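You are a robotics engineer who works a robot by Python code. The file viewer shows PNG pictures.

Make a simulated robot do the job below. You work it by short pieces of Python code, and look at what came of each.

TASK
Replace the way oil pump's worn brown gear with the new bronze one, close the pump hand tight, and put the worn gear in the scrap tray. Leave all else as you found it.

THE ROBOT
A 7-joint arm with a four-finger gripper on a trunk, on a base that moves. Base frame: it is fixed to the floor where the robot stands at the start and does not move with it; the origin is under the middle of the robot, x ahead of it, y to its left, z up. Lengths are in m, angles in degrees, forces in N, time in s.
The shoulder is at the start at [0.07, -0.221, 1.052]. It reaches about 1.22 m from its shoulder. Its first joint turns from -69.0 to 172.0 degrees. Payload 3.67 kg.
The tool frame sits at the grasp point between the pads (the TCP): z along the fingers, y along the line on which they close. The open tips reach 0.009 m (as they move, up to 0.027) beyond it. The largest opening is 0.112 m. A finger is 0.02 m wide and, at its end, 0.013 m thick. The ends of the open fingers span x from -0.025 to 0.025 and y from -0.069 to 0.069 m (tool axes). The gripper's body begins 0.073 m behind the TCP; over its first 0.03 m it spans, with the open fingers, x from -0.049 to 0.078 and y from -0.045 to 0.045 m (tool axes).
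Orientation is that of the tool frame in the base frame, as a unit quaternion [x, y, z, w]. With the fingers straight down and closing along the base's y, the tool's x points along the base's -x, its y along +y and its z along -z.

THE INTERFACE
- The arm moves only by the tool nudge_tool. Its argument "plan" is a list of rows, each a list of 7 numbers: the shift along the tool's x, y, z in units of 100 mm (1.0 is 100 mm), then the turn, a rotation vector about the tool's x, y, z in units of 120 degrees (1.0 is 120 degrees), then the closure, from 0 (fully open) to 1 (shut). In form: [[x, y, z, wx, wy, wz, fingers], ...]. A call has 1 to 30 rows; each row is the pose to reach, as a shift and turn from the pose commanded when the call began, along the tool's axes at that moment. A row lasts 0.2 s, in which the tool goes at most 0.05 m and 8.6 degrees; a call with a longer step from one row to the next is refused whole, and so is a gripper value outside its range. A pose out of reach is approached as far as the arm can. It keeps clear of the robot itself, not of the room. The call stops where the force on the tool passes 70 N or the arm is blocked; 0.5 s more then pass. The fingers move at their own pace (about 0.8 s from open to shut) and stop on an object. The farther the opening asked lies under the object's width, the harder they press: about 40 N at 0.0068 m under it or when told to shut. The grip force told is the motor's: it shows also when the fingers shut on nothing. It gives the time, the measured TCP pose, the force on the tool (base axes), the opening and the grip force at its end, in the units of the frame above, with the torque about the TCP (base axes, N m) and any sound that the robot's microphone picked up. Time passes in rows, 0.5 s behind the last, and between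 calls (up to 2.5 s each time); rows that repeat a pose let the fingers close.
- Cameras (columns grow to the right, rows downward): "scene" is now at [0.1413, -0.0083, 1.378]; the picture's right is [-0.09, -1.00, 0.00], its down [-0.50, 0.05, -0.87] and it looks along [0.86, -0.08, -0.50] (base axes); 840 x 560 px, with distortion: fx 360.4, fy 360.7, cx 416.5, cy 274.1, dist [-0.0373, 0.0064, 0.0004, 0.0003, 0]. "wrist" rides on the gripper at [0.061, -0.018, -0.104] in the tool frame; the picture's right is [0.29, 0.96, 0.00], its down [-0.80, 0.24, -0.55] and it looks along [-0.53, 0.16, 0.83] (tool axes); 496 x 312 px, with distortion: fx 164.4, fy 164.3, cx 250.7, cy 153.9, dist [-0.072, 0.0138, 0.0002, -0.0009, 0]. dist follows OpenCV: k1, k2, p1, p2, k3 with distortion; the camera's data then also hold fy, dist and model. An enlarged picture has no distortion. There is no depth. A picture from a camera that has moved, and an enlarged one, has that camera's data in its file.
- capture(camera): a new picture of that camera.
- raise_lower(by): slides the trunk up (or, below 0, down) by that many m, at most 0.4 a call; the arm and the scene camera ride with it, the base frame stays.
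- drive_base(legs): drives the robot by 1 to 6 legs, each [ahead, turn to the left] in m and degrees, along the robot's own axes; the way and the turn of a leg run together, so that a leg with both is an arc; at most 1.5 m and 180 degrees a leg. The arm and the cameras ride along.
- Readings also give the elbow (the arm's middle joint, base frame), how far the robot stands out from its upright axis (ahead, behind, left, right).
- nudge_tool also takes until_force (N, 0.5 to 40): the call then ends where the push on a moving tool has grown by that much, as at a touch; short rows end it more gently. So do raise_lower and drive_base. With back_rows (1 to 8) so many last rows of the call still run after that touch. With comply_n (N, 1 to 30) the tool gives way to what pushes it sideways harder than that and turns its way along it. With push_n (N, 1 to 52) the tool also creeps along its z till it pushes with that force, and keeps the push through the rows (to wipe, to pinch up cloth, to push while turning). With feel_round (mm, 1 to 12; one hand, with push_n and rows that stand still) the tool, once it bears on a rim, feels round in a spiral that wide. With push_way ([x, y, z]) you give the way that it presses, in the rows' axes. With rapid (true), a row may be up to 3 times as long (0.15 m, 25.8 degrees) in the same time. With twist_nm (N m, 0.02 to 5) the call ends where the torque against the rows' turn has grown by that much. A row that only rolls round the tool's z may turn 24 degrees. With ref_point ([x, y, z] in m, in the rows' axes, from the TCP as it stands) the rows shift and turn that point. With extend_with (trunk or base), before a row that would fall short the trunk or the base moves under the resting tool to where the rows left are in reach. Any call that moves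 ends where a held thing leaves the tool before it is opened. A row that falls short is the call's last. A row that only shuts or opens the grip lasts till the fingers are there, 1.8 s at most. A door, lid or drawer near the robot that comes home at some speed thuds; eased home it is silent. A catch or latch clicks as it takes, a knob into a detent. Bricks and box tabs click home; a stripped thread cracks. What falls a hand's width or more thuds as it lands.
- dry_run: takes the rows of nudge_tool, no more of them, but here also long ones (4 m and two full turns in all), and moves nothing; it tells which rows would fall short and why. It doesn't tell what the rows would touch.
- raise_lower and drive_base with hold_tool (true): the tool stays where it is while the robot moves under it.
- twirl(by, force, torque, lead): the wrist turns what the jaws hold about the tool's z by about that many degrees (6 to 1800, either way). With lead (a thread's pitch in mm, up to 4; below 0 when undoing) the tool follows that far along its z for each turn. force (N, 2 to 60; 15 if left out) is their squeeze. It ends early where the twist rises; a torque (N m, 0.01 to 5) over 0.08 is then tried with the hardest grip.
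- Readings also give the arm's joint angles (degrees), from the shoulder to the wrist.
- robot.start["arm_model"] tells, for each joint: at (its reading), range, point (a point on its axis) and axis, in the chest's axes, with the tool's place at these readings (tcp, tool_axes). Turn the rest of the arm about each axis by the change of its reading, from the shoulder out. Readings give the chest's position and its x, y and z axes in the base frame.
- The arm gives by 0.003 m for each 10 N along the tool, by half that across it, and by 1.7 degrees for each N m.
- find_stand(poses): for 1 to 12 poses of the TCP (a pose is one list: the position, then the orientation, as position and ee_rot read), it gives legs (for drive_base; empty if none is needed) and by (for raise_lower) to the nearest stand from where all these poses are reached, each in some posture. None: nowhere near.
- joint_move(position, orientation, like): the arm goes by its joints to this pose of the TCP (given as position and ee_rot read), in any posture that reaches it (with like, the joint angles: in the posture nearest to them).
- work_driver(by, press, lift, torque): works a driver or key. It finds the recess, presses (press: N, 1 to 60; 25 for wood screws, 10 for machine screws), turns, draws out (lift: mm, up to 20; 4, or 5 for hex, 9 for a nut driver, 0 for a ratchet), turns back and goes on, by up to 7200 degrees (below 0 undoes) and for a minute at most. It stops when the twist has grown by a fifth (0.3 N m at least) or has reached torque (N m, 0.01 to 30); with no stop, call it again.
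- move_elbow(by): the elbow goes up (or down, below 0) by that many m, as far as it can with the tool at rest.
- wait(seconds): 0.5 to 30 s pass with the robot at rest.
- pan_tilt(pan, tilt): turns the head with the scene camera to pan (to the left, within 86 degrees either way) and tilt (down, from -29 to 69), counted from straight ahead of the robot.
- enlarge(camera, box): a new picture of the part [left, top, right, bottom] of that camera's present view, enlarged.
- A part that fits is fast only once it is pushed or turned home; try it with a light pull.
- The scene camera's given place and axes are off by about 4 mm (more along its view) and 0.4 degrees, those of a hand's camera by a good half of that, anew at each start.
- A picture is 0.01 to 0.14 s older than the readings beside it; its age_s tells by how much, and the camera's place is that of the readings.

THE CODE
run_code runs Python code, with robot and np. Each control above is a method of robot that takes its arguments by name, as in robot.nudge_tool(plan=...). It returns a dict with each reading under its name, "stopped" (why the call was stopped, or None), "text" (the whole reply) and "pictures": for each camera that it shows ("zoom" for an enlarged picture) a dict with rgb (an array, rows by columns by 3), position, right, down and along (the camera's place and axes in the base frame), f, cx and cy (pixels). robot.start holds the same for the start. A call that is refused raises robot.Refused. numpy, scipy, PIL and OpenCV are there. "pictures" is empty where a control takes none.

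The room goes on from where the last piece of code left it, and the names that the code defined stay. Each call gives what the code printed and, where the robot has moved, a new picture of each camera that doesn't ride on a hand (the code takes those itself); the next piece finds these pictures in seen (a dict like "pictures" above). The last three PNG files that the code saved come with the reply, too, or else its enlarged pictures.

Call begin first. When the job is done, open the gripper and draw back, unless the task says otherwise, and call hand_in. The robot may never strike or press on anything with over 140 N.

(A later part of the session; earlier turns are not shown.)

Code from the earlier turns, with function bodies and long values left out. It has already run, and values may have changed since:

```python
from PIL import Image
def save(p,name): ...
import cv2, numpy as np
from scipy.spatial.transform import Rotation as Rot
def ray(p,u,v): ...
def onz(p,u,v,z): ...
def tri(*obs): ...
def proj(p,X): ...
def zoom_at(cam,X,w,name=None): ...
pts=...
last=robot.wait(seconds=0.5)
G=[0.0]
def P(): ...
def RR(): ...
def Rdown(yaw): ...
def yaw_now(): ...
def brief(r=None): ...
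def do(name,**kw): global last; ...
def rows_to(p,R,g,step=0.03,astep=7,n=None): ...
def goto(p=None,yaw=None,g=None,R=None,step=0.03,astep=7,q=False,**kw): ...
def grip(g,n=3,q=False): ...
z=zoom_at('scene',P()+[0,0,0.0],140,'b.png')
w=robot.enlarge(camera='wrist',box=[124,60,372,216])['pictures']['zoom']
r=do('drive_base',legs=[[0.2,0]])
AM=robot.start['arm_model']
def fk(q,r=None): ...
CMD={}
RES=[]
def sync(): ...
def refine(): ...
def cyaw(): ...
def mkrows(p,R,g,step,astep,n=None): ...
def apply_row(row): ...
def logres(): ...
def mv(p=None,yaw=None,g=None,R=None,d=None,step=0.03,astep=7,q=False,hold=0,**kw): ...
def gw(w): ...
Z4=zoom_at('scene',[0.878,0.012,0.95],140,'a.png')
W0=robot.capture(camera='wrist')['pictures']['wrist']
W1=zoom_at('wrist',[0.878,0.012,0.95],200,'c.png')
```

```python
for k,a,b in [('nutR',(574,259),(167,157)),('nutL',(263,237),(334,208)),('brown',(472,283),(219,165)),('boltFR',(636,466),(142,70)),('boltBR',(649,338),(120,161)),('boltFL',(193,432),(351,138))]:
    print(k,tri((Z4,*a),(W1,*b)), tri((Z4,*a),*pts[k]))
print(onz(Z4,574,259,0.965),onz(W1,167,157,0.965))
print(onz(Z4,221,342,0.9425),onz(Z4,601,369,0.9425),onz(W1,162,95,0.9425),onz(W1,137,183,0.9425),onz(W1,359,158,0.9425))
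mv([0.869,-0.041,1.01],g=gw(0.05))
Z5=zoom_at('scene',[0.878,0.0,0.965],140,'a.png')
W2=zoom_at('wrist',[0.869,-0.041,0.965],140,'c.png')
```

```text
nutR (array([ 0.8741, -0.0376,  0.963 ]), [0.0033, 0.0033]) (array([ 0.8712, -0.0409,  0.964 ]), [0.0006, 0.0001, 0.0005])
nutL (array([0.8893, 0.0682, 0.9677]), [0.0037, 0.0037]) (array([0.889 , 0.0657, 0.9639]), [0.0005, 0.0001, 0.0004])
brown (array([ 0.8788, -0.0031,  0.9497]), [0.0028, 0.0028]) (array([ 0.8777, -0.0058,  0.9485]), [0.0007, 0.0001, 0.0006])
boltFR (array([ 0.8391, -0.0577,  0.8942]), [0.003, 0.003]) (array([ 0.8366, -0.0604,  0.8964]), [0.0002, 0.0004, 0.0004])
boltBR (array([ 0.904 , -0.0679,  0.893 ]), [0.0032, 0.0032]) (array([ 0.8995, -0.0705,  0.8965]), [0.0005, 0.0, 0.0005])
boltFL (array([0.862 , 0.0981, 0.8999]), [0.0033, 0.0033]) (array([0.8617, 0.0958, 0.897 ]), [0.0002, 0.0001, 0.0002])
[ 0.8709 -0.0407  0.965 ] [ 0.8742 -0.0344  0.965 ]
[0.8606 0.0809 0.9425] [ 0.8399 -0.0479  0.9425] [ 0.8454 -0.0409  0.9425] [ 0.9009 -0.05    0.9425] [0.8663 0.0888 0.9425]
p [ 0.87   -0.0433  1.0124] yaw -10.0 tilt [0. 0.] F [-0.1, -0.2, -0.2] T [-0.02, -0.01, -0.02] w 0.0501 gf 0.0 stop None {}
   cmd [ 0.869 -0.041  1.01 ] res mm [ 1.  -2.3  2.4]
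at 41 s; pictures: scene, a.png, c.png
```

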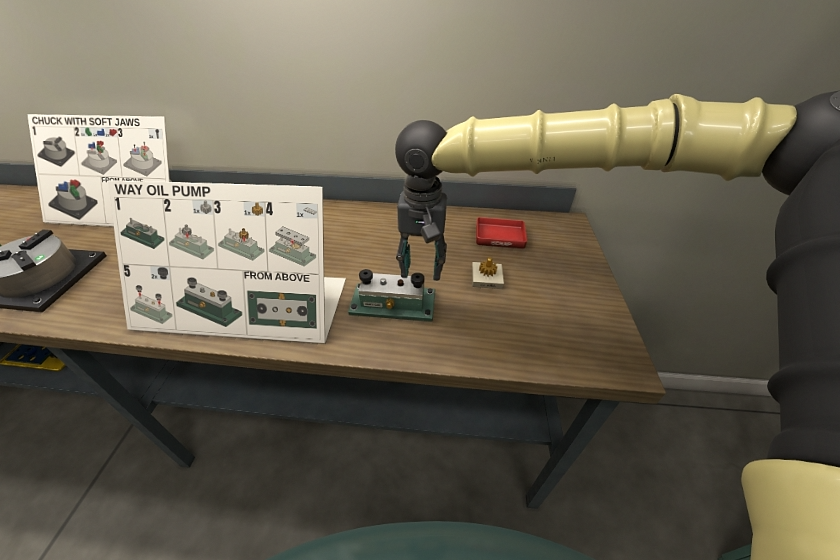

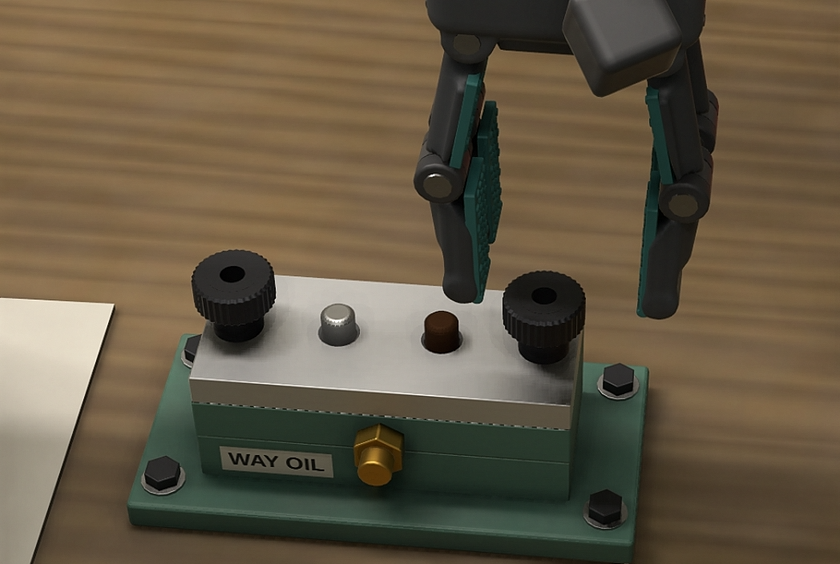

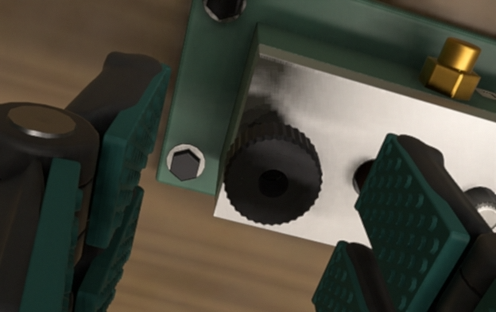

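```python
print(onz(W2,272,183,0.965), tri((W1,167,157),(W2,272,183)))
print(last['text'])
VW=[]
for yw,p in [(-9.7,[0.873,-0.035,1.02]),(45,[0.873,-0.035,1.02]),(-55,[0.873,-0.035,1.02]),(-100,[0.873,-0.035,1.02])]:
    mv(p,yaw=yw,g=gw(0.06),hold=2)
    w=zoom_at('wrist',[0.873,-0.035,0.965],84); VW.append((w,CMD['p'].copy(),CMD['R'],P(),RR()))
Image.fromarray(np.vstack([np.hstack([v[0]['rgb'] for v in VW[:2]]),np.hstack([v[0]['rgb'] for v in VW[2:]])])).save('a.png')
print(last['joint angles'])
```

```text
[ 0.8748 -0.0341  0.965 ] (array([ 0.8728, -0.0347,  0.9693]), [0.0001, 0.0001])
clock: 40.8
position: [0.87, -0.0433, 1.0124]
ee_rot: [0.087, 0.996, 0.0, 0.0]
force: [-0.1, -0.2, -0.2]
wrist_torque: [-0.02, -0.01, -0.02]
grip_width: 0.0501
grip_force: 0.0
joint angles: [111.3, 33.2, 73.0, 109.6, 105.3, 79.8, -98.2]
elbow: [0.6891, -0.4826, 1.3096]
joints allow a turn about the tool's z of: [310.0, -70.0]
trunk travel left (down, up): [-0.601, 0.239]
robot x, y, heading: [0.1959, -0.0017, -0.2]
stands out: [0.729, 0.28, 0.3, 0.563]
chest position: [0.1936, -0.0013, 1.154]
chest axes: [[1.0, -0.0067, -0.0001], [0.0067, 1.0, 0.0004], [0.0001, -0.0004, 1.0]]
head pan, tilt: [-3.0, 42.1]
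p [ 0.8737 -0.0354  1.02  ] yaw -10.0 tilt [0. 0.] F [0.0, 0.4, 0.1] T [-0.02, -0.01, 0.0] w 0.0599 gf 0.1 stop None {'mean force': [0.17, 0.09, -0.08]}
   cmd [ 0.873 -0.035  1.02 ] res mm [ 0.7 -0.4  0. ]
p [ 0.8743 -0.034   1.021 ] yaw 45.0 tilt [-0.26  0.02] F [-0.3, -0.2, -0.4] T [-0.01, 0.03, -0.01] w 0.0599 gf 0.1 stop None {'mean force': [0.04, 0.0, -0.12]}
   cmd [ 0.873 -0.035  1.02 ] res mm [1.3 1.  1. ]
p [ 0.8735 -0.0343  1.0214] yaw -55.0 tilt [0.05 0.1 ] F [-0.3, -0.6, -0.6] T [0.0, 0.0, 0.03] w 0.0599 gf 0.1 stop None {'mean force': [0.22, 0.13, 0.12]}
   cmd [ 0.873 -0.035  1.02 ] res mm [0.5 0.7 1.4]
p [ 0.8744 -0.0353  1.0207] yaw -100.0 tilt [0.01 0.16] F [-0.3, -0.6, 0.4] T [0.01, 0.01, -0.01] w 0.0599 gf 0.0 stop None {'mean force': [0.63, 0.56, -0.17]}
   cmd [ 0.873 -0.035  1.02 ] res mm [ 1.4 -0.3  0.7]
[118.4, 30.4, 65.2, 108.6, 110.7, 73.9, -10.5]
at 49 s; pictures: scene, a.png
```

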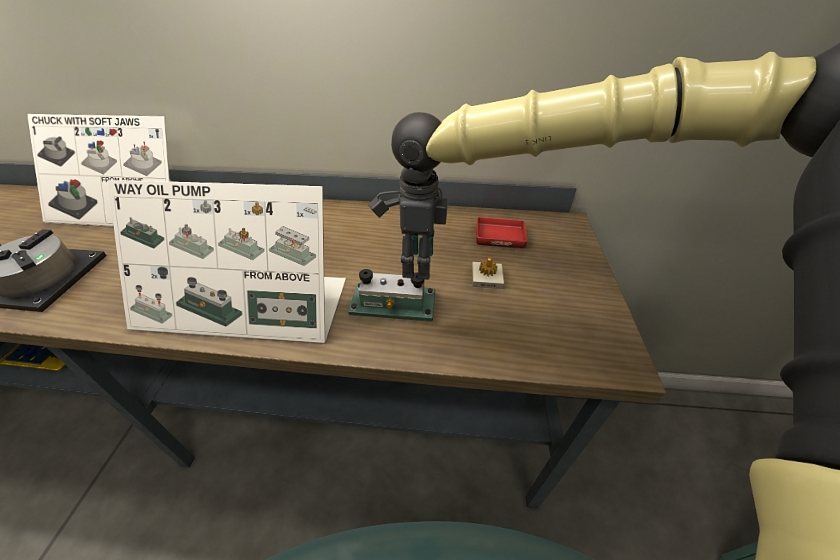

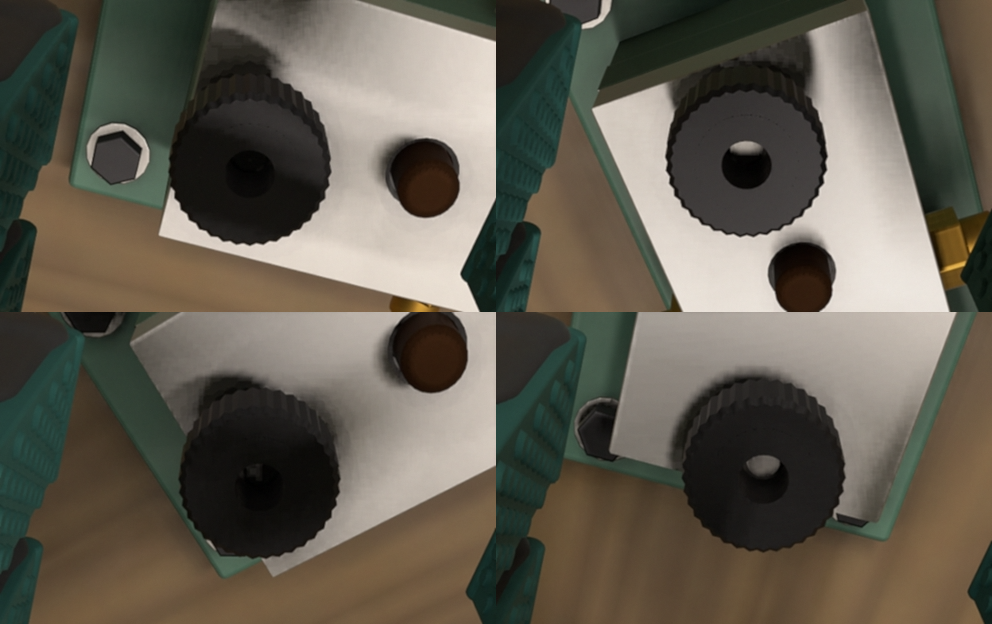

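```python
from scipy.optimize import least_squares
def camtool(w,p,R):
    Ri=R.inv(); return Ri.apply(np.array(w['position'])-p), np.array([Ri.apply(w[k]) for k in('right','down','along')])
cts=[camtool(v[0],v[3],v[4]) for v in VW]
for c in cts: print(c[0],c[1].ravel())
CT=np.mean([c[0] for c in cts],0); CA=np.mean([c[1] for c in cts],0)
def recam(w,p,R,dt=np.zeros(3),dr=np.zeros(3)):
    o=dict(w); o['position']=p+R.apply(CT+dt); A=Rot.from_rotvec(dr).apply(CA)
    o['right'],o['down'],o['along']=R.apply(A); return o
obs={'nut':[(0,250,173),(1,250,164),(2,260,175),(3,268,166)],'brown':[(0,427,186),(1,307,289),(2,434,49)],'cBR':[(0,159,235),(2,273,264)],'cFR':[(1,97,108),(2,131,32),(3,114,139)]}
X0={'nut':[0.873,-0.035,0.965],'brown':[0.879,0,0.95],'cBR':[0.9,-0.05,0.9425],'cFR':[0.845,-0.041,0.9425]}
del obs['cFR'][2]
def res(x):
    out=list(x[:3]/0.002*1.0)+list(x[3:6]/0.004)
    for i,k in enumerate(obs):
        for j,u,v in obs[k]:
            w=recam(VW[j][0],VW[j][1],VW[j][2],x[:3],x[3:6]); out+=list((proj(w,x[6+3*i:9+3*i])-[u,v])/2)
    return np.array(out)
s=least_squares(res,np.r_[np.zeros(6),np.concatenate([X0[k] for k in obs])],x_scale=0.001)
print(s.x[:6],s.x[6:].reshape(-1,3),np.round(s.fun,1))
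print([onz(recam(VW[j][0],VW[j][1],VW[j][2]),u,v,0.965) for j,u,v in obs['nut']])
```

```text
[ 0.0614 -0.0182 -0.1044] [ 0.2892  0.9572  0.001  -0.7979  0.2416 -0.5523 -0.529   0.1589  0.8336]
[ 0.0618 -0.0177 -0.1039] [ 0.2873  0.9578 -0.0013 -0.798   0.2386 -0.5534 -0.5298  0.1601  0.8329]
[ 0.0595 -0.0195 -0.1038] [ 0.2897  0.9571 -0.0023 -0.7976  0.24   -0.5533 -0.5291  0.1621  0.8329]
[ 0.0594 -0.0189 -0.103 ] [ 0.289   0.9573 -0.0034 -0.7983  0.239  -0.5528 -0.5284  0.1625  0.8333]
[-0.0204 -0.0208 -0.     -0.1399  0.1271  0.0066] [[ 0.8742 -0.0343  0.9668]
 [ 0.8783  0.0012  0.9567]
 [ 0.8968 -0.0455  0.9449]
 [ 0.8906 -0.0315  0.7854]] [-10.2 -10.4  -0.  -35.   31.8   1.6  -1.7  -0.5  -2.2   5.4  -1.6  -0.8
  -2.9   0.7  -4.5   0.5  -1.3  13.4  -8.9  -4.1   0.9   5.3  -4.3  -3.5
  11.6 -31.7  34.4   5.8]
[array([ 0.8751, -0.0341,  0.965 ]), array([ 0.8733, -0.0352,  0.965 ]), array([ 0.875 , -0.0348,  0.965 ]), array([ 0.8747, -0.0346,  0.965 ])]
at 49 s; pictures: none, as the robot has not moved
```

```python
del obs['cFR']
s=least_squares(res,np.r_[np.zeros(6),np.concatenate([X0[k] for k in obs])],x_scale=0.001)
print(s.x[:6],s.x[6:].reshape(-1,3),np.round(s.fun,1))
def F(r=None):
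    r=r or last
    return np.array(r.get('mean force',r['force']),float)
def probe(d,n,thr=2.0,hold=2):
    d=np.array(d,float); u=d/np.linalg.norm(d)
    for i in range(n):
        r=mv(d=d,q=True,hold=hold); f=F()
        print('  ',CMD['p'],f,r['wrist_torque'],r['grip_width'])
        if -f@u>thr or r['stopped']: return True
    return False
mv([0.8745,-0.0347,1.02],yaw=-9.7,g=gw(0.008))
mv([0.8745,-0.0347,0.999])
probe([0,0,-0.001],12,thr=3)
z=zoom_at('scene',[0.878,-0.02,0.965],140,'a.png')
mv(d=[0,0,0.012])
```

```text
[-0.0002 -0.0006 -0.      0.0006 -0.0009  0.0002] [[ 0.8744 -0.0351  0.9654]
 [ 0.8797  0.      0.9503]
 [ 0.8987 -0.0505  0.9453]] [-0.1 -0.3 -0.   0.1 -0.2  0.  -0.6 -2.2 -0.4  1.6  0.5 -0.8  1.1  1.3
 -1.1 -0.3 -0.2  1.1 -0.  -0.6  0.3 -0.9  0.3  0.9]
p [ 0.876  -0.0341  1.0217] yaw -9.9 tilt [0.02 0.23] F [0.5, 0.4, 0.6] T [-0.04, -0.03, 0.01] w 0.0088 gf 0.0 stop None {}
   cmd [ 0.8745 -0.0347  1.02  ] res mm [1.5 0.6 1.7]
p [ 0.8733 -0.034   0.9999] yaw -9.9 tilt [-0.09  0.24] F [-1.3, 0.6, 0.9] T [-0.01, -0.02, 0.0] w 0.0088 gf 0.1 stop None {}
   cmd [ 0.8745 -0.0347  0.999 ] res mm [-1.2  0.7  0.9]
   [ 0.8745 -0.0347  0.998 ] [-0.11  0.38  0.15] [-0.01, 0.01, 0.0] 0.0088
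   [ 0.8745 -0.0347  0.997 ] [ 0.21 -0.22 -0.14] [0.02, 0.0, 0.03] 0.0088
   [ 0.8745 -0.0347  0.996 ] [ 0.16 -0.13 -0.3 ] [0.01, -0.04, 0.01] 0.0088
   [ 0.8745 -0.0347  0.995 ] [ 0.46 -0.09 -0.24] [0.01, 0.0, -0.01] 0.0088
   [ 0.8745 -0.0347  0.994 ] [-0.05 -0.1  -0.22] [-0.03, 0.02, 0.0] 0.0088
   [ 0.8745 -0.0347  0.993 ] [-0.04  0.16 -0.06] [0.02, 0.0, -0.01] 0.0088
   [ 0.8745 -0.0347  0.992 ] [ 0.16 -0.67 -0.23] [0.03, 0.0, -0.01] 0.0088
   [ 0.8745 -0.0347  0.991 ] [-0.11  0.44  0.15] [0.0, 0.02, -0.01] 0.0088
   [ 0.8745 -0.0347  0.99  ] [ 0.13  0.15 -0.27] [-0.01, 0.01, 0.01] 0.0088
   [ 0.8745 -0.0347  0.989 ] [-0.52  0.23  1.96] [0.0, 0.03, -0.01] 0.0083
   [ 0.8745 -0.0347  0.988 ] [-0.08 -1.12  3.22] [-0.05, 0.03, 0.01] 0.0087
p [ 0.8744 -0.0345  1.0021] yaw -10.0 tilt [0.02 0.23] F [-0.4, -0.1, 0.1] T [-0.02, -0.01, -0.01] w 0.0087 gf 0.1 stop None {}
   cmd [ 0.8745 -0.0347  1.    ] res mm [-0.1  0.2  2.1]
at 62 s; pictures: scene, a.png
```

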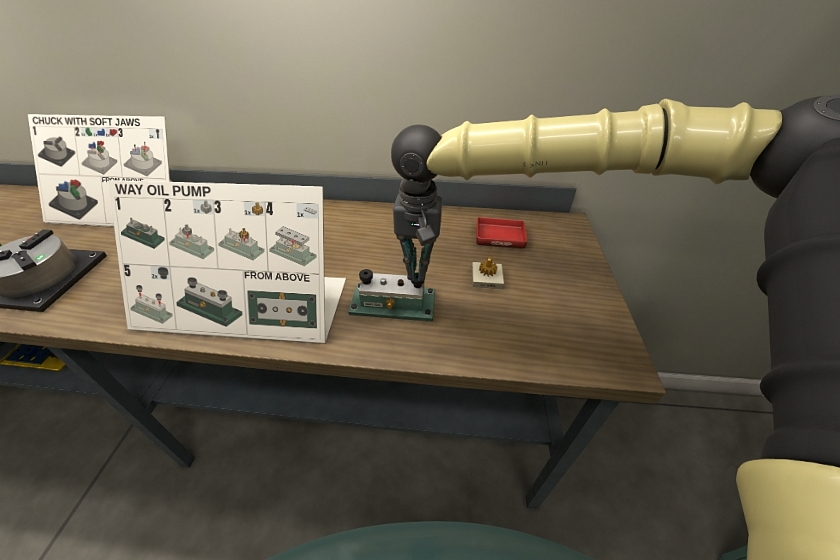

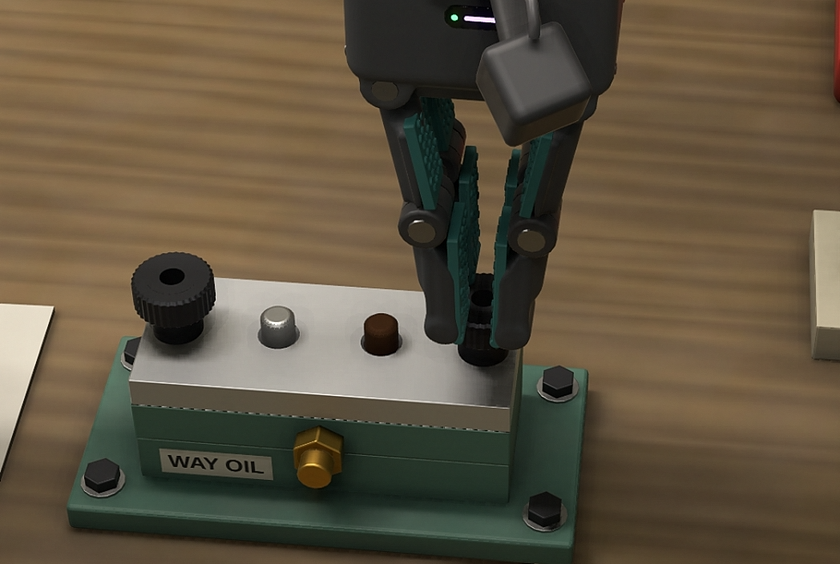

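```python
RES[:]=RES[-16:]; old=CMD['p'].copy(); refine(); sh=CMD['p']-old
NR=np.array([0.8744,-0.0349])+sh[:2]; print('top',0.9897+sh[2]-0.026,NR)
mv([*NR,1.0],yaw=-9.7,g=gw(0.040),hold=2)
mv([*NR,0.983],step=0.01,hold=2)
def close_to(ws,hold=3):
    for w in ws:
        mv(g=gw(w),hold=hold,q=True); print('  ask',w,'w',last['grip_width'],'gf',last['grip_force'],'F',F(),'T',last['wrist_torque'])
close_to([0.032,0.028,0.024])
z=zoom_at('scene',[0.878,-0.02,0.965],140,'a.png')
w=zoom_at('wrist',[*NR,0.965],100,'b.png')
```

```text
refine 16 [0.2875 0.5125 1.4063] [ 0.2098 -0.0134 -0.2346]
top 0.96510625 [ 0.8747 -0.0344]
p [ 0.8752 -0.033   1.0005] yaw -9.5 tilt [-0.03 -0.34] F [0.1, 0.6, 0.2] T [0.01, -0.01, 0.03] w 0.0396 gf 0.0 stop None {'mean force': [-0.08, 0.11, 0.25]}
   cmd [ 0.8747 -0.0344  1.    ] res mm [0.5 1.4 0.5]
p [ 0.8744 -0.0353  0.9831] yaw -9.5 tilt [-0.03 -0.34] F [0.4, -0.1, 0.2] T [0.03, 0.01, 0.03] w 0.0396 gf 0.1 stop None {'mean force': [0.23, 0.13, -0.09]}
   cmd [ 0.8747 -0.0344  0.983 ] res mm [-0.3 -0.9  0.1]
  ask 0.032 w 0.0316 gf 0.1 F [-0.05 -0.06  0.24] T [-0.01, 0.04, -0.02]
  ask 0.028 w 0.0274 gf 0.1 F [ 0.02  0.09 -0.11] T [0.01, 0.0, 0.0]
  ask 0.024 w 0.0261 gf 7.1 F [-0.26 -0.82 -0.1 ] T [-0.02, -0.02, -0.01]
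at 67 s; pictures: scene, a.png, b.png
```

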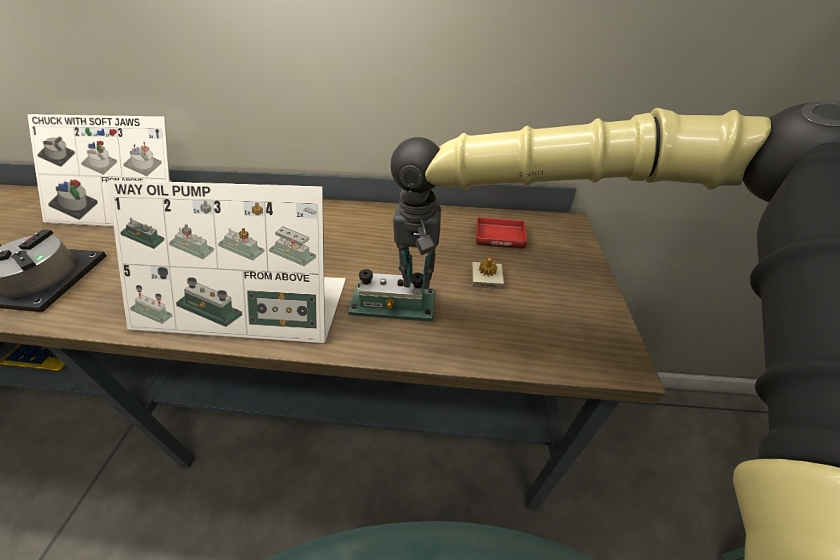

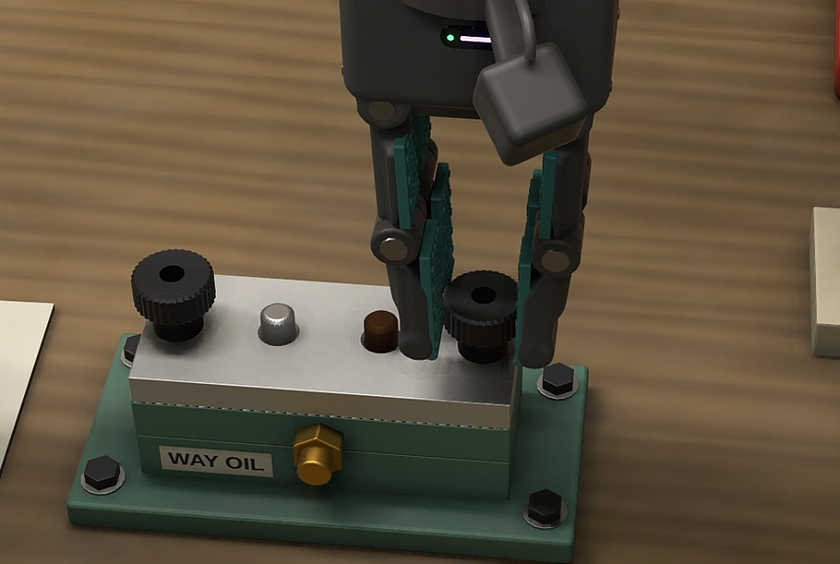

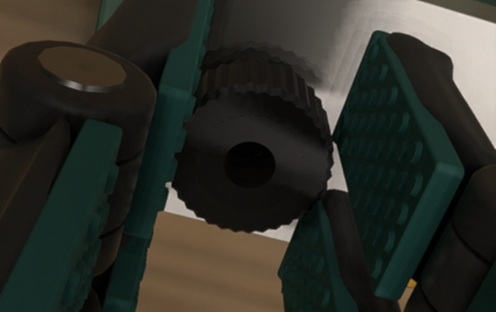

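```python
close_to([0.018])
for yw in [-7,-4,0,10,25,45]:
    mv(yaw=yw,hold=2,q=True); print(yw,'%.1f'%yaw_now(),F(),last['wrist_torque'],last['grip_width'],last['grip_force'],[l for l in last['text'].split('\n') if 'sound' in l or 'hear' in l])
w=zoom_at('wrist',[*NR,0.965],100,'b.png')
```

```text
ask 0.018 w 0.0254 gf 37.1 F [-1.02 -2.53  0.27] T [-0.06, -0.04, 0.03]
-7 -7.1 [ 1.7  -2.96  2.11] [-0.08, 0.03, -0.08] 0.0254 37.9 []
-4 -4.1 [-1.2  -3.04  2.5 ] [-0.04, 0.06, -0.05] 0.0254 37.5 []
0 -0.0 [ 1.26 -2.39  0.19] [-0.05, 0.0, -0.04] 0.0254 36.8 []
10 10.2 [-1.91 -3.4  -0.22] [0.0, 0.02, -0.04] 0.0254 37.2 []
25 25.2 [-1.27 -3.02  1.12] [0.02, -0.01, -0.03] 0.0254 37.8 []
45 45.2 [-4.42 -3.16 -0.07] [-0.03, 0.05, -0.07] 0.0254 37.5 []
at 73 s; pictures: scene, b.png
```

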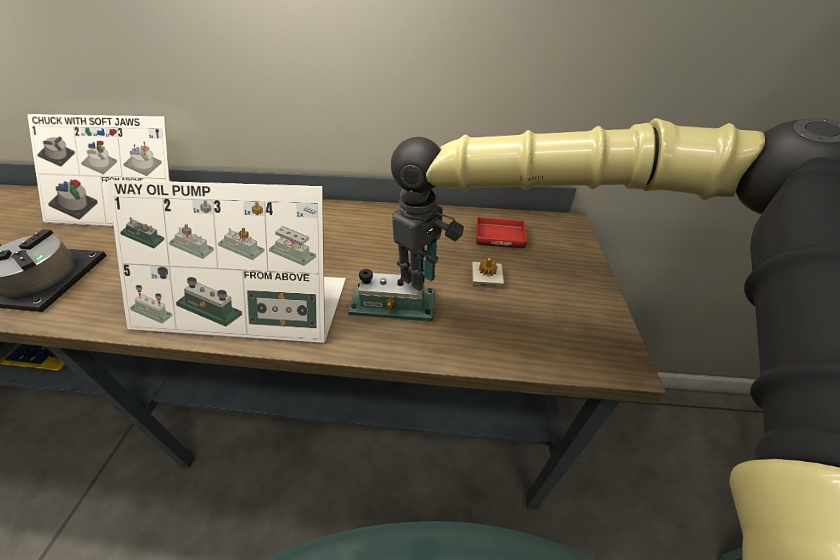

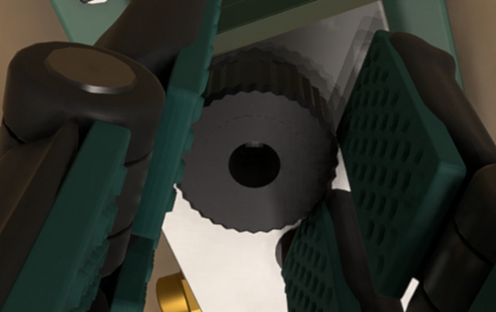

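```python
NR=NR+[-0.0002,-0.0004]
def seq(wps,**kw):
    # wps: list of (p,yaw,g); each one row, relative to CMD
    rows=[]; R0=CMD['R']; y0=cyaw()
    for p,yw,g in wps:
        d=R0.inv().apply(np.array(p,float)-CMD['p']); w=(R0.inv()*Rdown(yw)).as_rotvec(degrees=True)
        rows.append([float(a) for a in list(d*10)+list(w/120)+[g]])
    r=do('nudge_tool',plan=rows,**kw); G[0]=wps[-1][2]
    if r['stopped'] or 'short' in r['text']:
        print('!!',r['text']); sync()
    else: apply_row(rows[-1])
    return r
def roll(yw,g=None,dz=0,rate=8,hold=0,**kw):
    g=G[0] if g is None else g
    y0=cyaw(); n=max(1,int(np.ceil(abs(yw-y0)/rate))); p=CMD['p'].copy()
    w=[(p+[0,0,dz*k/n],y0+(yw-y0)*k/n,g) for k in range(1,n+1)]
    return seq(w+[w[-1]]*hold,**kw)
def line(tag=''):
    print(tag,'z %.4f'%CMD['p'][2],'yaw %.1f'%yaw_now(),F(),last['wrist_torque'],last['grip_width'],last['grip_force'],[l for l in last['text'].split('\n') if ':' not in l or 'sound' in l])
mv(g=gw(0.035),hold=2,q=True); mv([*NR,0.983],q=True)
roll(-9.7,rate=20,hold=1); line()
BOX=[380,250,450,297]
A0=robot.enlarge(camera='scene',box=BOX)['pictures']['zoom']
for i in range(3):
    roll(-75,rate=20,hold=1); mv(g=gw(0.0215),hold=2,q=True); line('grip')
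    roll(45,rate=20,hold=2); line('turned')
    mv(g=gw(0.035),hold=1,q=True)
roll(-9.7,rate=20,hold=1)
A1=robot.enlarge(camera='scene',box=BOX)['pictures']['zoom']
Image.fromarray(np.vstack([A0['rgb'],A1['rgb']])).save('a.png')
```

```text
z 0.9830 yaw -9.9 [ 0.3 -0.3  0.5] [0.03, 0.0, 0.0] 0.0346 0.0 []
grip z 0.9830 yaw -75.0 [1.06 0.45 0.36] [0.01, 0.01, 0.03] 0.0262 18.9 []
turned z 0.9830 yaw 44.8 [3.34 2.72 2.48] [0.14, 0.0, 0.0] 0.0254 19.0 []
grip z 0.9830 yaw -74.7 [ 0.42 -0.16  0.44] [-0.03, -0.01, 0.0] 0.0256 19.3 []
turned z 0.9830 yaw 44.9 [-0.63 -2.63  0.8 ] [-0.08, 0.04, 0.03] 0.0256 19.2 []
grip z 0.9830 yaw -75.0 [1.2  0.45 0.55] [-0.01, 0.02, 0.01] 0.0259 19.7 []
turned z 0.9830 yaw 45.3 [ 2.85 -0.71  2.8 ] [-0.04, 0.03, 0.02] 0.0259 19.2 []
at 96 s; pictures: scene, a.png
```

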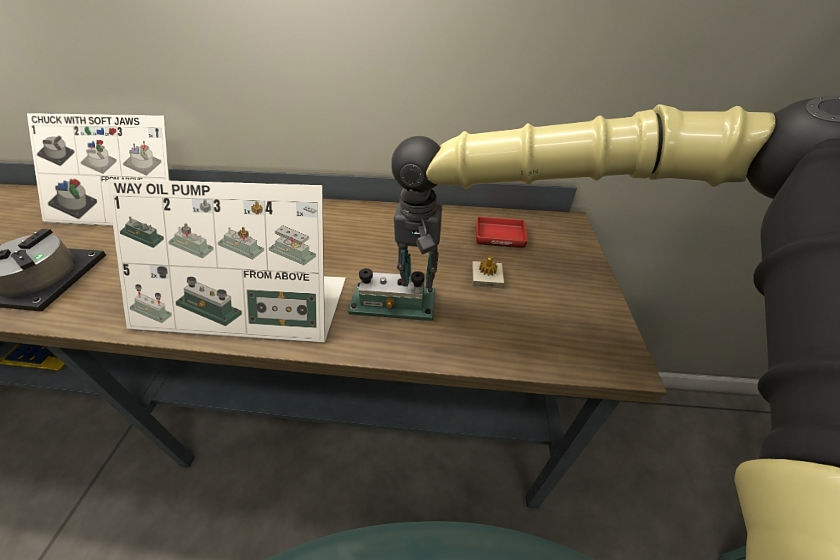

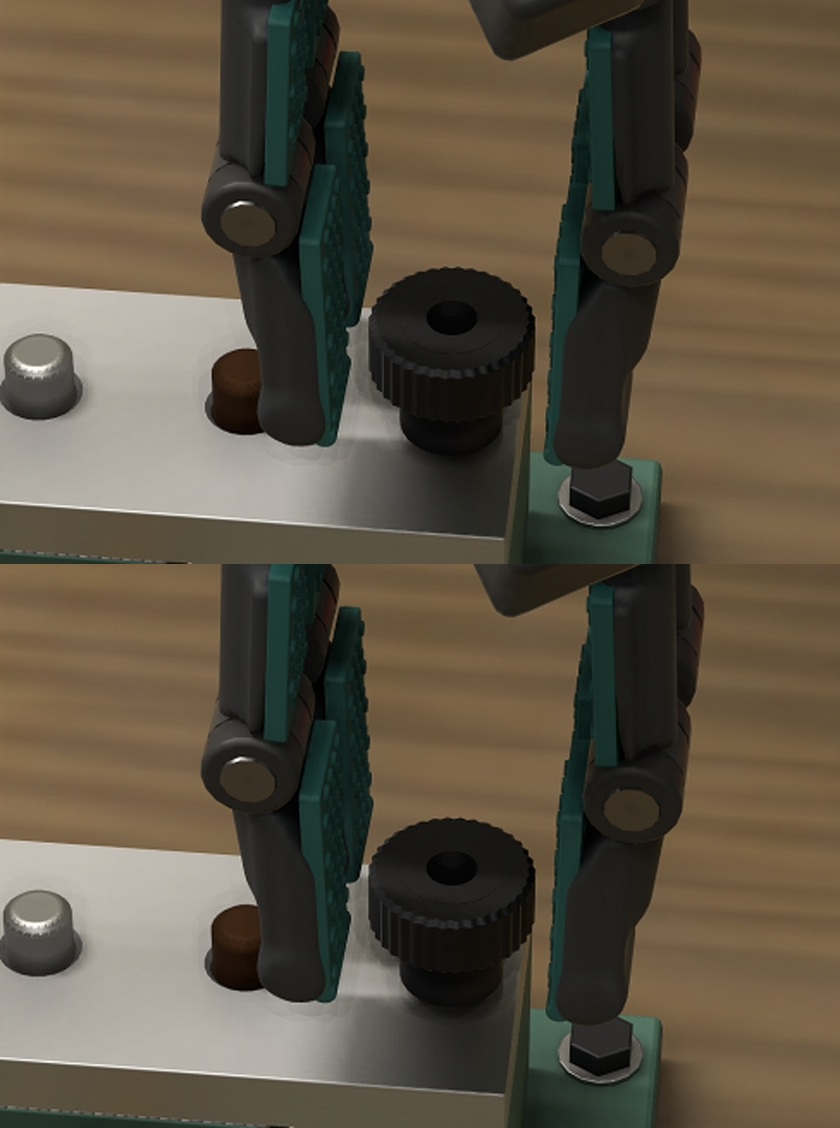

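```python
PITCH=0.00125
def undo(c,z0,turned,n,ya,yb):
    for i in range(n):
        z=z0+PITCH*turned/360
        mv([*c,z],g=gw(0.035),q=True)
        roll(ya,rate=20,hold=1); mv(g=gw(0.0215),hold=2,q=True); f0=F()
        r=roll(yb,rate=8,dz=PITCH*(yb-ya)/360,hold=2); f1=F(); t=last['wrist_torque'][2]; turned+=yb-ya
        if r['stopped']: return turned,None
        mv(d=[0,0,0.0012],hold=3,q=True); f2=F()
        print(turned,'z %.4f'%CMD['p'][2],f0,f1,t,'pull',f2,last['grip_width'],[l for l in r['text'].split('\n') if ':' not in l or 'sound' in l])
        if f2[2]>-1.5:
            mv(d=[0,0,0.0012],hold=3,q=True); print('  more',F())
            if F()[2]>-1.5: return turned,True
            mv(d=[0,0,-0.0012],q=True)
        mv(d=[0,0,-0.0012],q=True); mv(g=gw(0.035),hold=1,q=True)
    return turned,False
tR,off=undo(NR,0.9825,415,9,-75,45); print(tR,off)
if not off: roll(-9.7,rate=20,hold=1)
A1=robot.enlarge(camera='scene',box=BOX)['pictures']['zoom']; save(A1,'a.png')
w=zoom_at('wrist',[*NR,0.97],100,'b.png')
```

```text
535 z 0.9856 [ 1.87 -0.25  0.52] [2.35 0.93 0.41] -0.01 pull [ 3.07  0.55 -1.72] 0.0257 []
655 z 0.9860 [3.86 0.92 0.07] [3.39 0.57 0.36] -0.05 pull [ 5.94 -0.02 -1.98] 0.0257 []
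775 z 0.9864 [-0.71  0.33  0.4 ] [-0.58  0.23  0.02] 0.02 pull [-1.6   1.71 -3.6 ] 0.0256 []
895 z 0.9868 [2.48 0.18 0.58] [3.63 0.5  0.88] -0.01 pull [-0.02  0.77 -1.84] 0.0256 []
1015 z 0.9872 [2.18 1.06 0.24] [3.48 0.33 0.7 ] -0.01 pull [ 3.47 -0.02 -1.84] 0.0259 []
1135 z 0.9876 [1.66 0.25 0.35] [ 0.66 -0.15  0.18] 0.0 pull [ 0.53  0.32 -0.62] 0.0253 []
  more [ 0.08 -0.18 -0.58]
1135 True
at 150 s; pictures: scene, a.png, b.png
```

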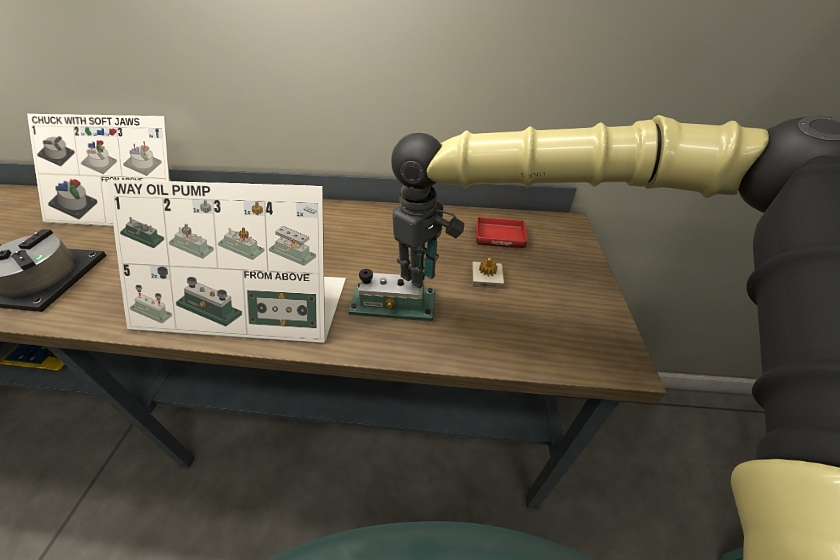

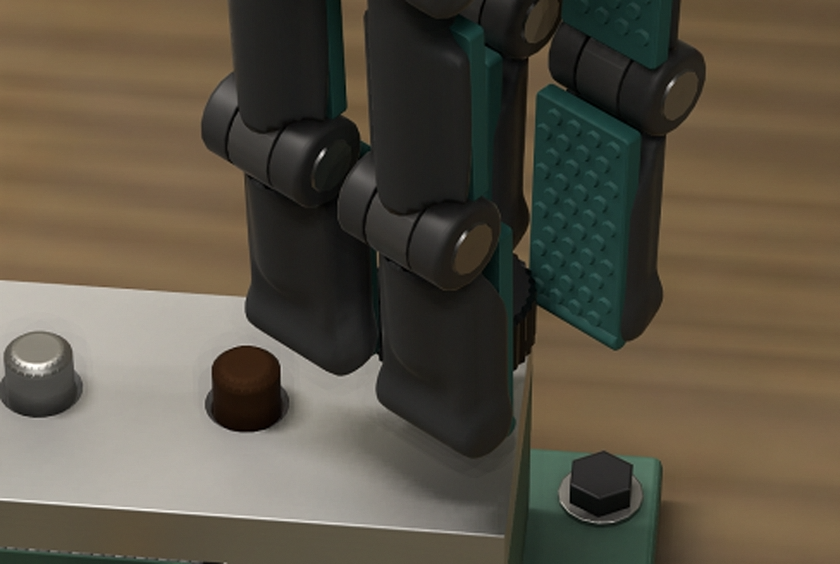

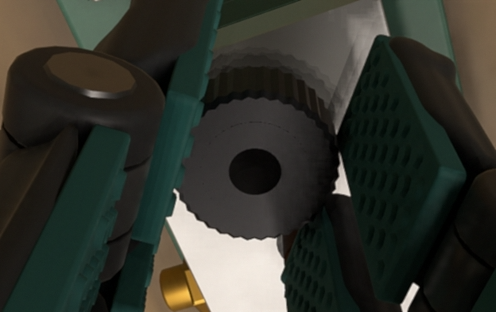

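```python
probe([0,0,0.002],9,thr=3)
mv(d=[0,0,0.015],step=0.01); roll(-9.7,rate=8,hold=2); line()
A1=zoom_at('scene',[0.872,-0.04,0.975],80,'a.png')
w=zoom_at('wrist',[*NR,0.98],100,'b.png')
```

```text
[ 0.8745 -0.0348  0.9908] [-0.09  0.08 -0.6 ] [-0.04, 0.01, 0.01] 0.0253
   [ 0.8745 -0.0348  0.9928] [ 0.27  1.   -1.04] [-0.01, 0.05, 0.01] 0.0253
   [ 0.8745 -0.0348  0.9948] [-0.45  0.03 -0.37] [-0.01, -0.01, 0.0] 0.0253
   [ 0.8745 -0.0348  0.9968] [-0.36 -0.12 -0.61] [-0.01, 0.0, 0.01] 0.0253
   [ 0.8745 -0.0348  0.9988] [-0.17 -0.08 -0.36] [-0.03, 0.01, 0.0] 0.0253
   [ 0.8745 -0.0348  1.0008] [ 0.12  0.14 -0.68] [0.04, -0.02, -0.02] 0.0253
   [ 0.8745 -0.0348  1.0028] [ 0.54 -0.15 -0.29] [-0.01, -0.02, 0.03] 0.0253
   [ 0.8745 -0.0348  1.0048] [-0.03  0.   -0.57] [-0.01, 0.01, 0.0] 0.0253
   [ 0.8745 -0.0348  1.0068] [-0.54 -0.02 -0.92] [-0.01, 0.01, 0.03] 0.0253
p [ 0.8746 -0.0354  1.0226] yaw 44.9 tilt [-0.11 -0.04] F [-0.2, -0.6, -0.7] T [0.04, 0.0, 0.02] w 0.0253 gf 19.5 stop None {}
   cmd [ 0.8745 -0.0348  1.0218] res mm [ 0.1 -0.6  0.8]
 z 1.0218 yaw -9.6 [-0.16 -0.41 -0.77] [0.01, 0.03, -0.01] 0.0253 18.9 []
at 160 s; pictures: scene, a.png, b.png
```

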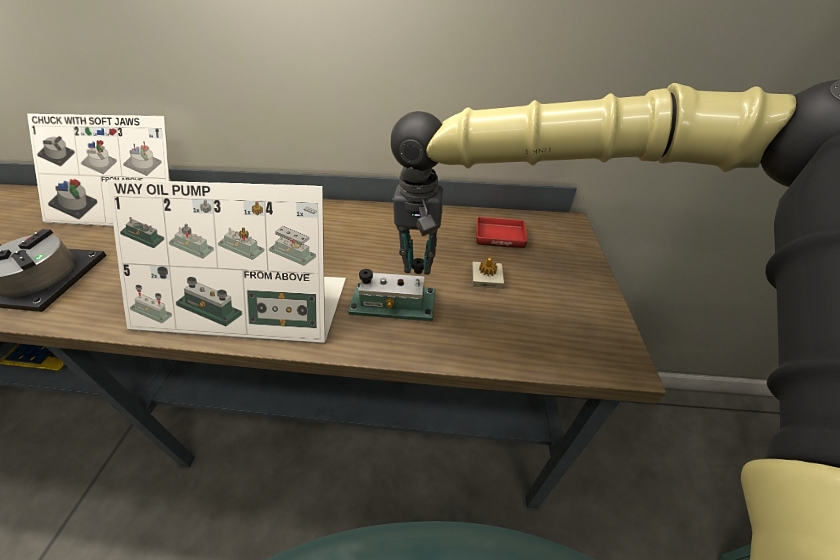

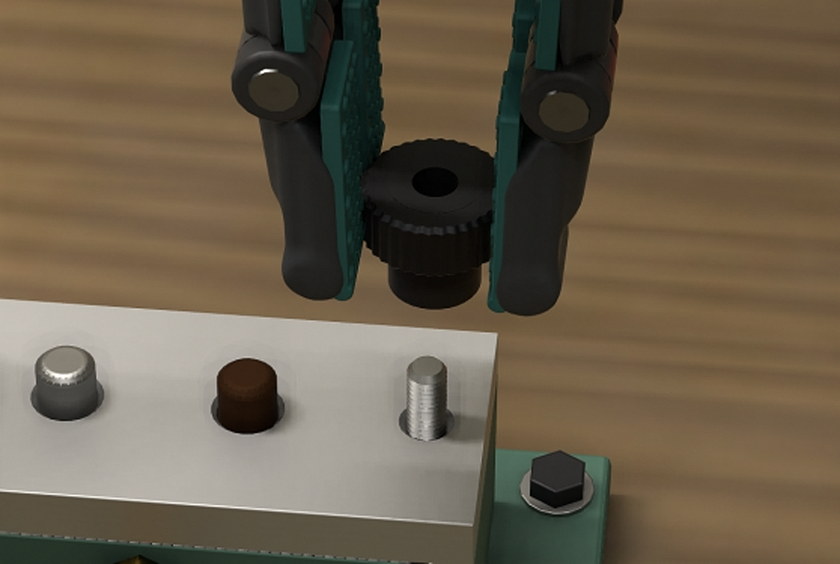

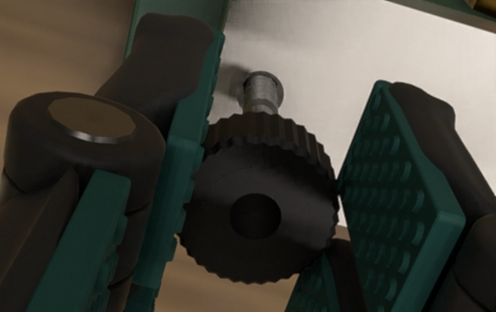

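```python
NRc=NR+[0.0003,0]
PR=np.array([0.80,-0.19])
mv([*PR,1.02]); mv([*PR,0.928],hold=2)
probe([0,0,-0.001],12,thr=1.0)
zR=CMD['p'][2]
A1=zoom_at('scene',[*PR,0.90],80,'a.png')
```

```text
p [ 0.8028 -0.1892  1.0217] yaw -9.6 tilt [-0.13 -0.22] F [0.5, -0.5, -1.1] T [0.01, 0.03, -0.02] w 0.0253 gf 18.6 stop None {}
   cmd [ 0.8  -0.19  1.02] res mm [2.8 0.8 1.7]
p [ 0.8026 -0.1925  0.9292] yaw -9.6 tilt [-0.25 -0.21] F [0.2, -0.3, -0.8] T [-0.04, 0.03, 0.04] w 0.0253 gf 19.1 stop None {'mean force': [0.36, 0.48, -1.01]}
   cmd [ 0.8   -0.19   0.928] res mm [ 2.6 -2.5  1.2]
   [ 0.8   -0.19   0.927] [ 0.   -0.05 -0.67] [-0.02, 0.01, 0.0] 0.0253
   [ 0.8   -0.19   0.926] [ 0.23  0.24 -1.  ] [0.01, 0.0, 0.04] 0.0253
   [ 0.8   -0.19   0.925] [-0.03 -0.08 -0.5 ] [0.03, 0.02, 0.03] 0.0253
   [ 0.8   -0.19   0.924] [-0.24 -0.17 -0.71] [0.01, 0.0, 0.0] 0.0253
   [ 0.8   -0.19   0.923] [ 0.14  0.19 -0.54] [0.01, 0.0, -0.01] 0.0253
   [ 0.8   -0.19   0.922] [-0.04 -0.1  -0.62] [0.01, 0.0, 0.02] 0.0253
   [ 0.8   -0.19   0.921] [-0.34 -0.46  2.73] [-0.03, -0.02, 0.0] 0.0253
at 168 s; pictures: scene, a.png
```

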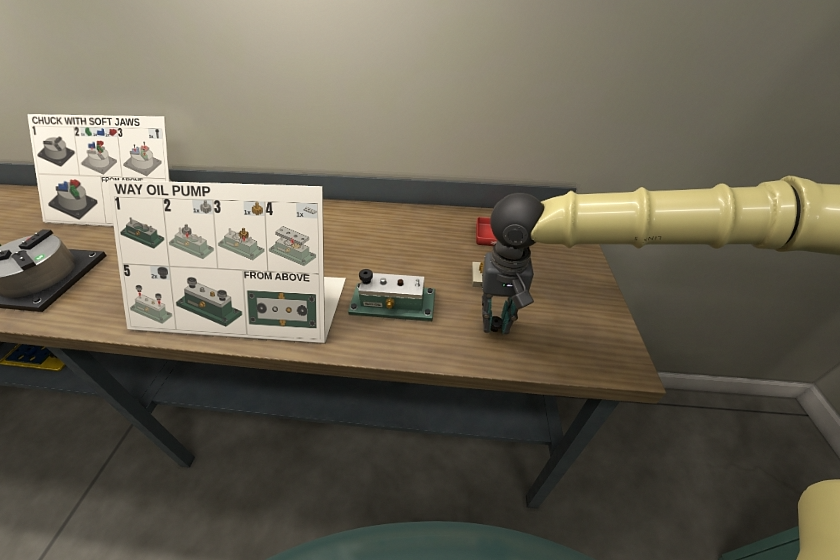

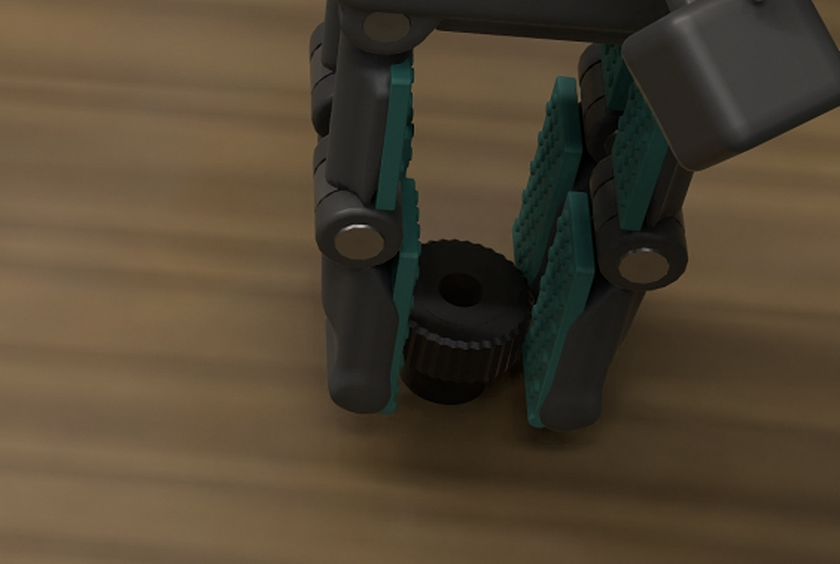

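```python
mv([*PR,0.9217],q=True); zR=0.9217
mv(g=gw(0.032),hold=2,q=True); mv(g=gw(0.045),hold=1,q=True)
mv(d=[0,0,0.03],step=0.01,q=True); mv([*PR,1.02],q=True)
A=zoom_at('scene',[*PR,0.90],80,'c.png')
NL=NRc+[0.0182,0.1064]
mv([0.885,0.03,1.02],g=gw(0.04))
mv([*NL,1.02],step=0.008,hold=2)
A1=zoom_at('scene',[0.89,0.10,1.08],260,'a.png')
w=zoom_at('wrist',[*NL,0.965],84,'b.png'); WL=recam(w,CMD['p'],CMD['R'])
```

```text
p [0.885  0.0301 1.0174] yaw -9.5 tilt [-0.25 -0.21] F [0.3, 0.3, -0.7] T [0.01, 0.0, -0.01] w 0.0398 gf 0.0 stop None {}
   cmd [0.885 0.03  1.02 ] res mm [ 0.   0.1 -2.6]
p [0.8909 0.0699 1.0188] yaw -9.5 tilt [-0.12 -0.1 ] F [0.2, -0.2, 0.0] T [0.03, -0.05, -0.03] w 0.0398 gf 0.0 stop None {'mean force': [0.25, 0.53, -0.28]}
   cmd [0.893  0.0716 1.02  ] res mm [-2.1 -1.7 -1.2]
at 176 s; pictures: scene, c.png, a.png, b.png
```

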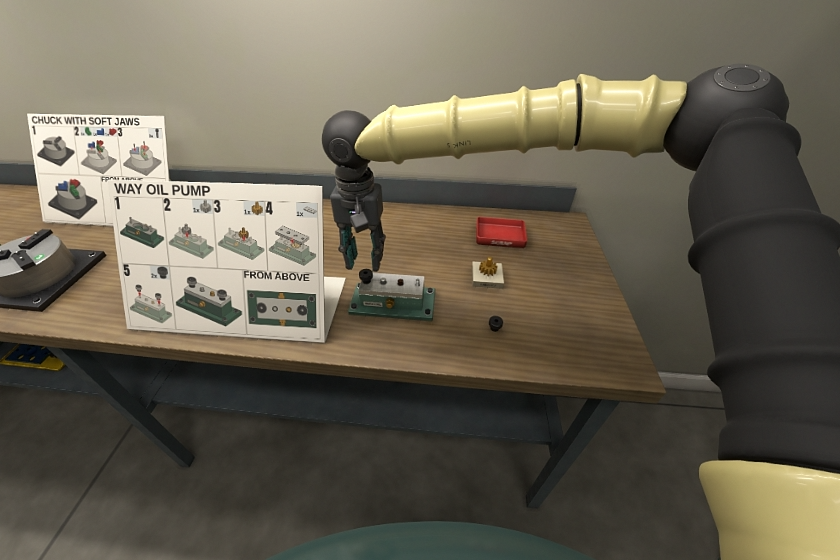

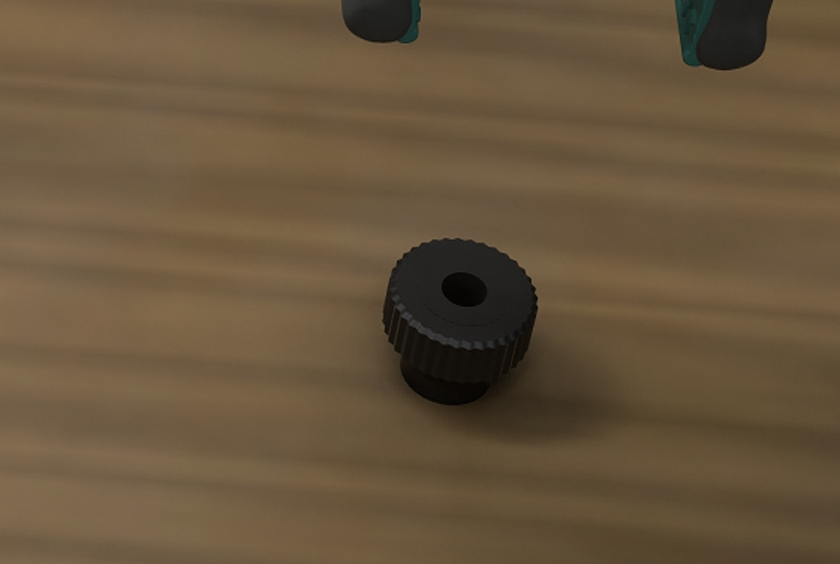

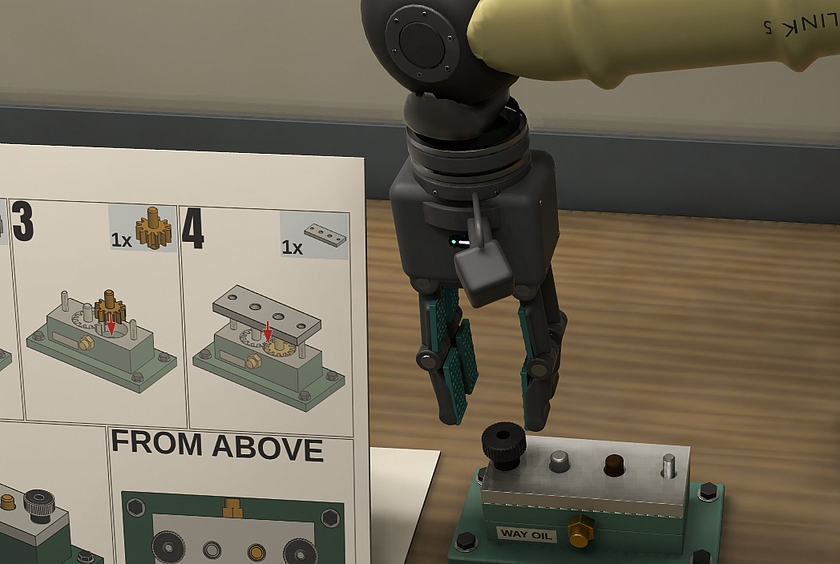

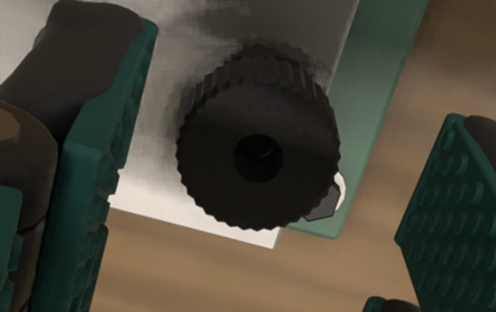

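```python
DT,DR=s.x[:3].copy(),s.x[3:6].copy()
def wcam(w): return recam(w,CMD['p'].copy(),CMD['R'],DT,DR)
WL=wcam(w); e=onz(WL,258,158,0.966); print(e)
NL=e[:2]
mv([*NL,0.995],hold=1,q=True); mv([*NL,0.984],step=0.005,hold=2)
close_to([0.031,0.024,0.020])
w=zoom_at('wrist',[*NL,0.965],100,'b.png')
A1=zoom_at('scene',[0.89,0.10,1.06],260,'a.png')
```

```text
[0.8941 0.0731 0.966 ]
p [0.8946 0.073  0.983 ] yaw -9.5 tilt [-0.12 -0.1 ] F [0.7, -0.1, 1.0] T [-0.02, -0.02, 0.01] w 0.0398 gf 0.1 stop None {'mean force': [0.03, -0.11, 0.1]}
   cmd [0.8941 0.0731 0.984 ] res mm [ 0.5 -0.1 -1. ]
  ask 0.031 w 0.0307 gf 0.1 F [ 0.11  0.01 -0.23] T [-0.03, 0.01, 0.01]
  ask 0.024 w 0.0264 gf 8.0 F [-1.39 -2.12  0.48] T [-0.07, -0.01, 0.02]
  ask 0.02 w 0.0264 gf 29.3 F [-1.22 -2.36 -0.02] T [-0.08, 0.04, 0.08]
at 182 s; pictures: scene, b.png, a.png
```

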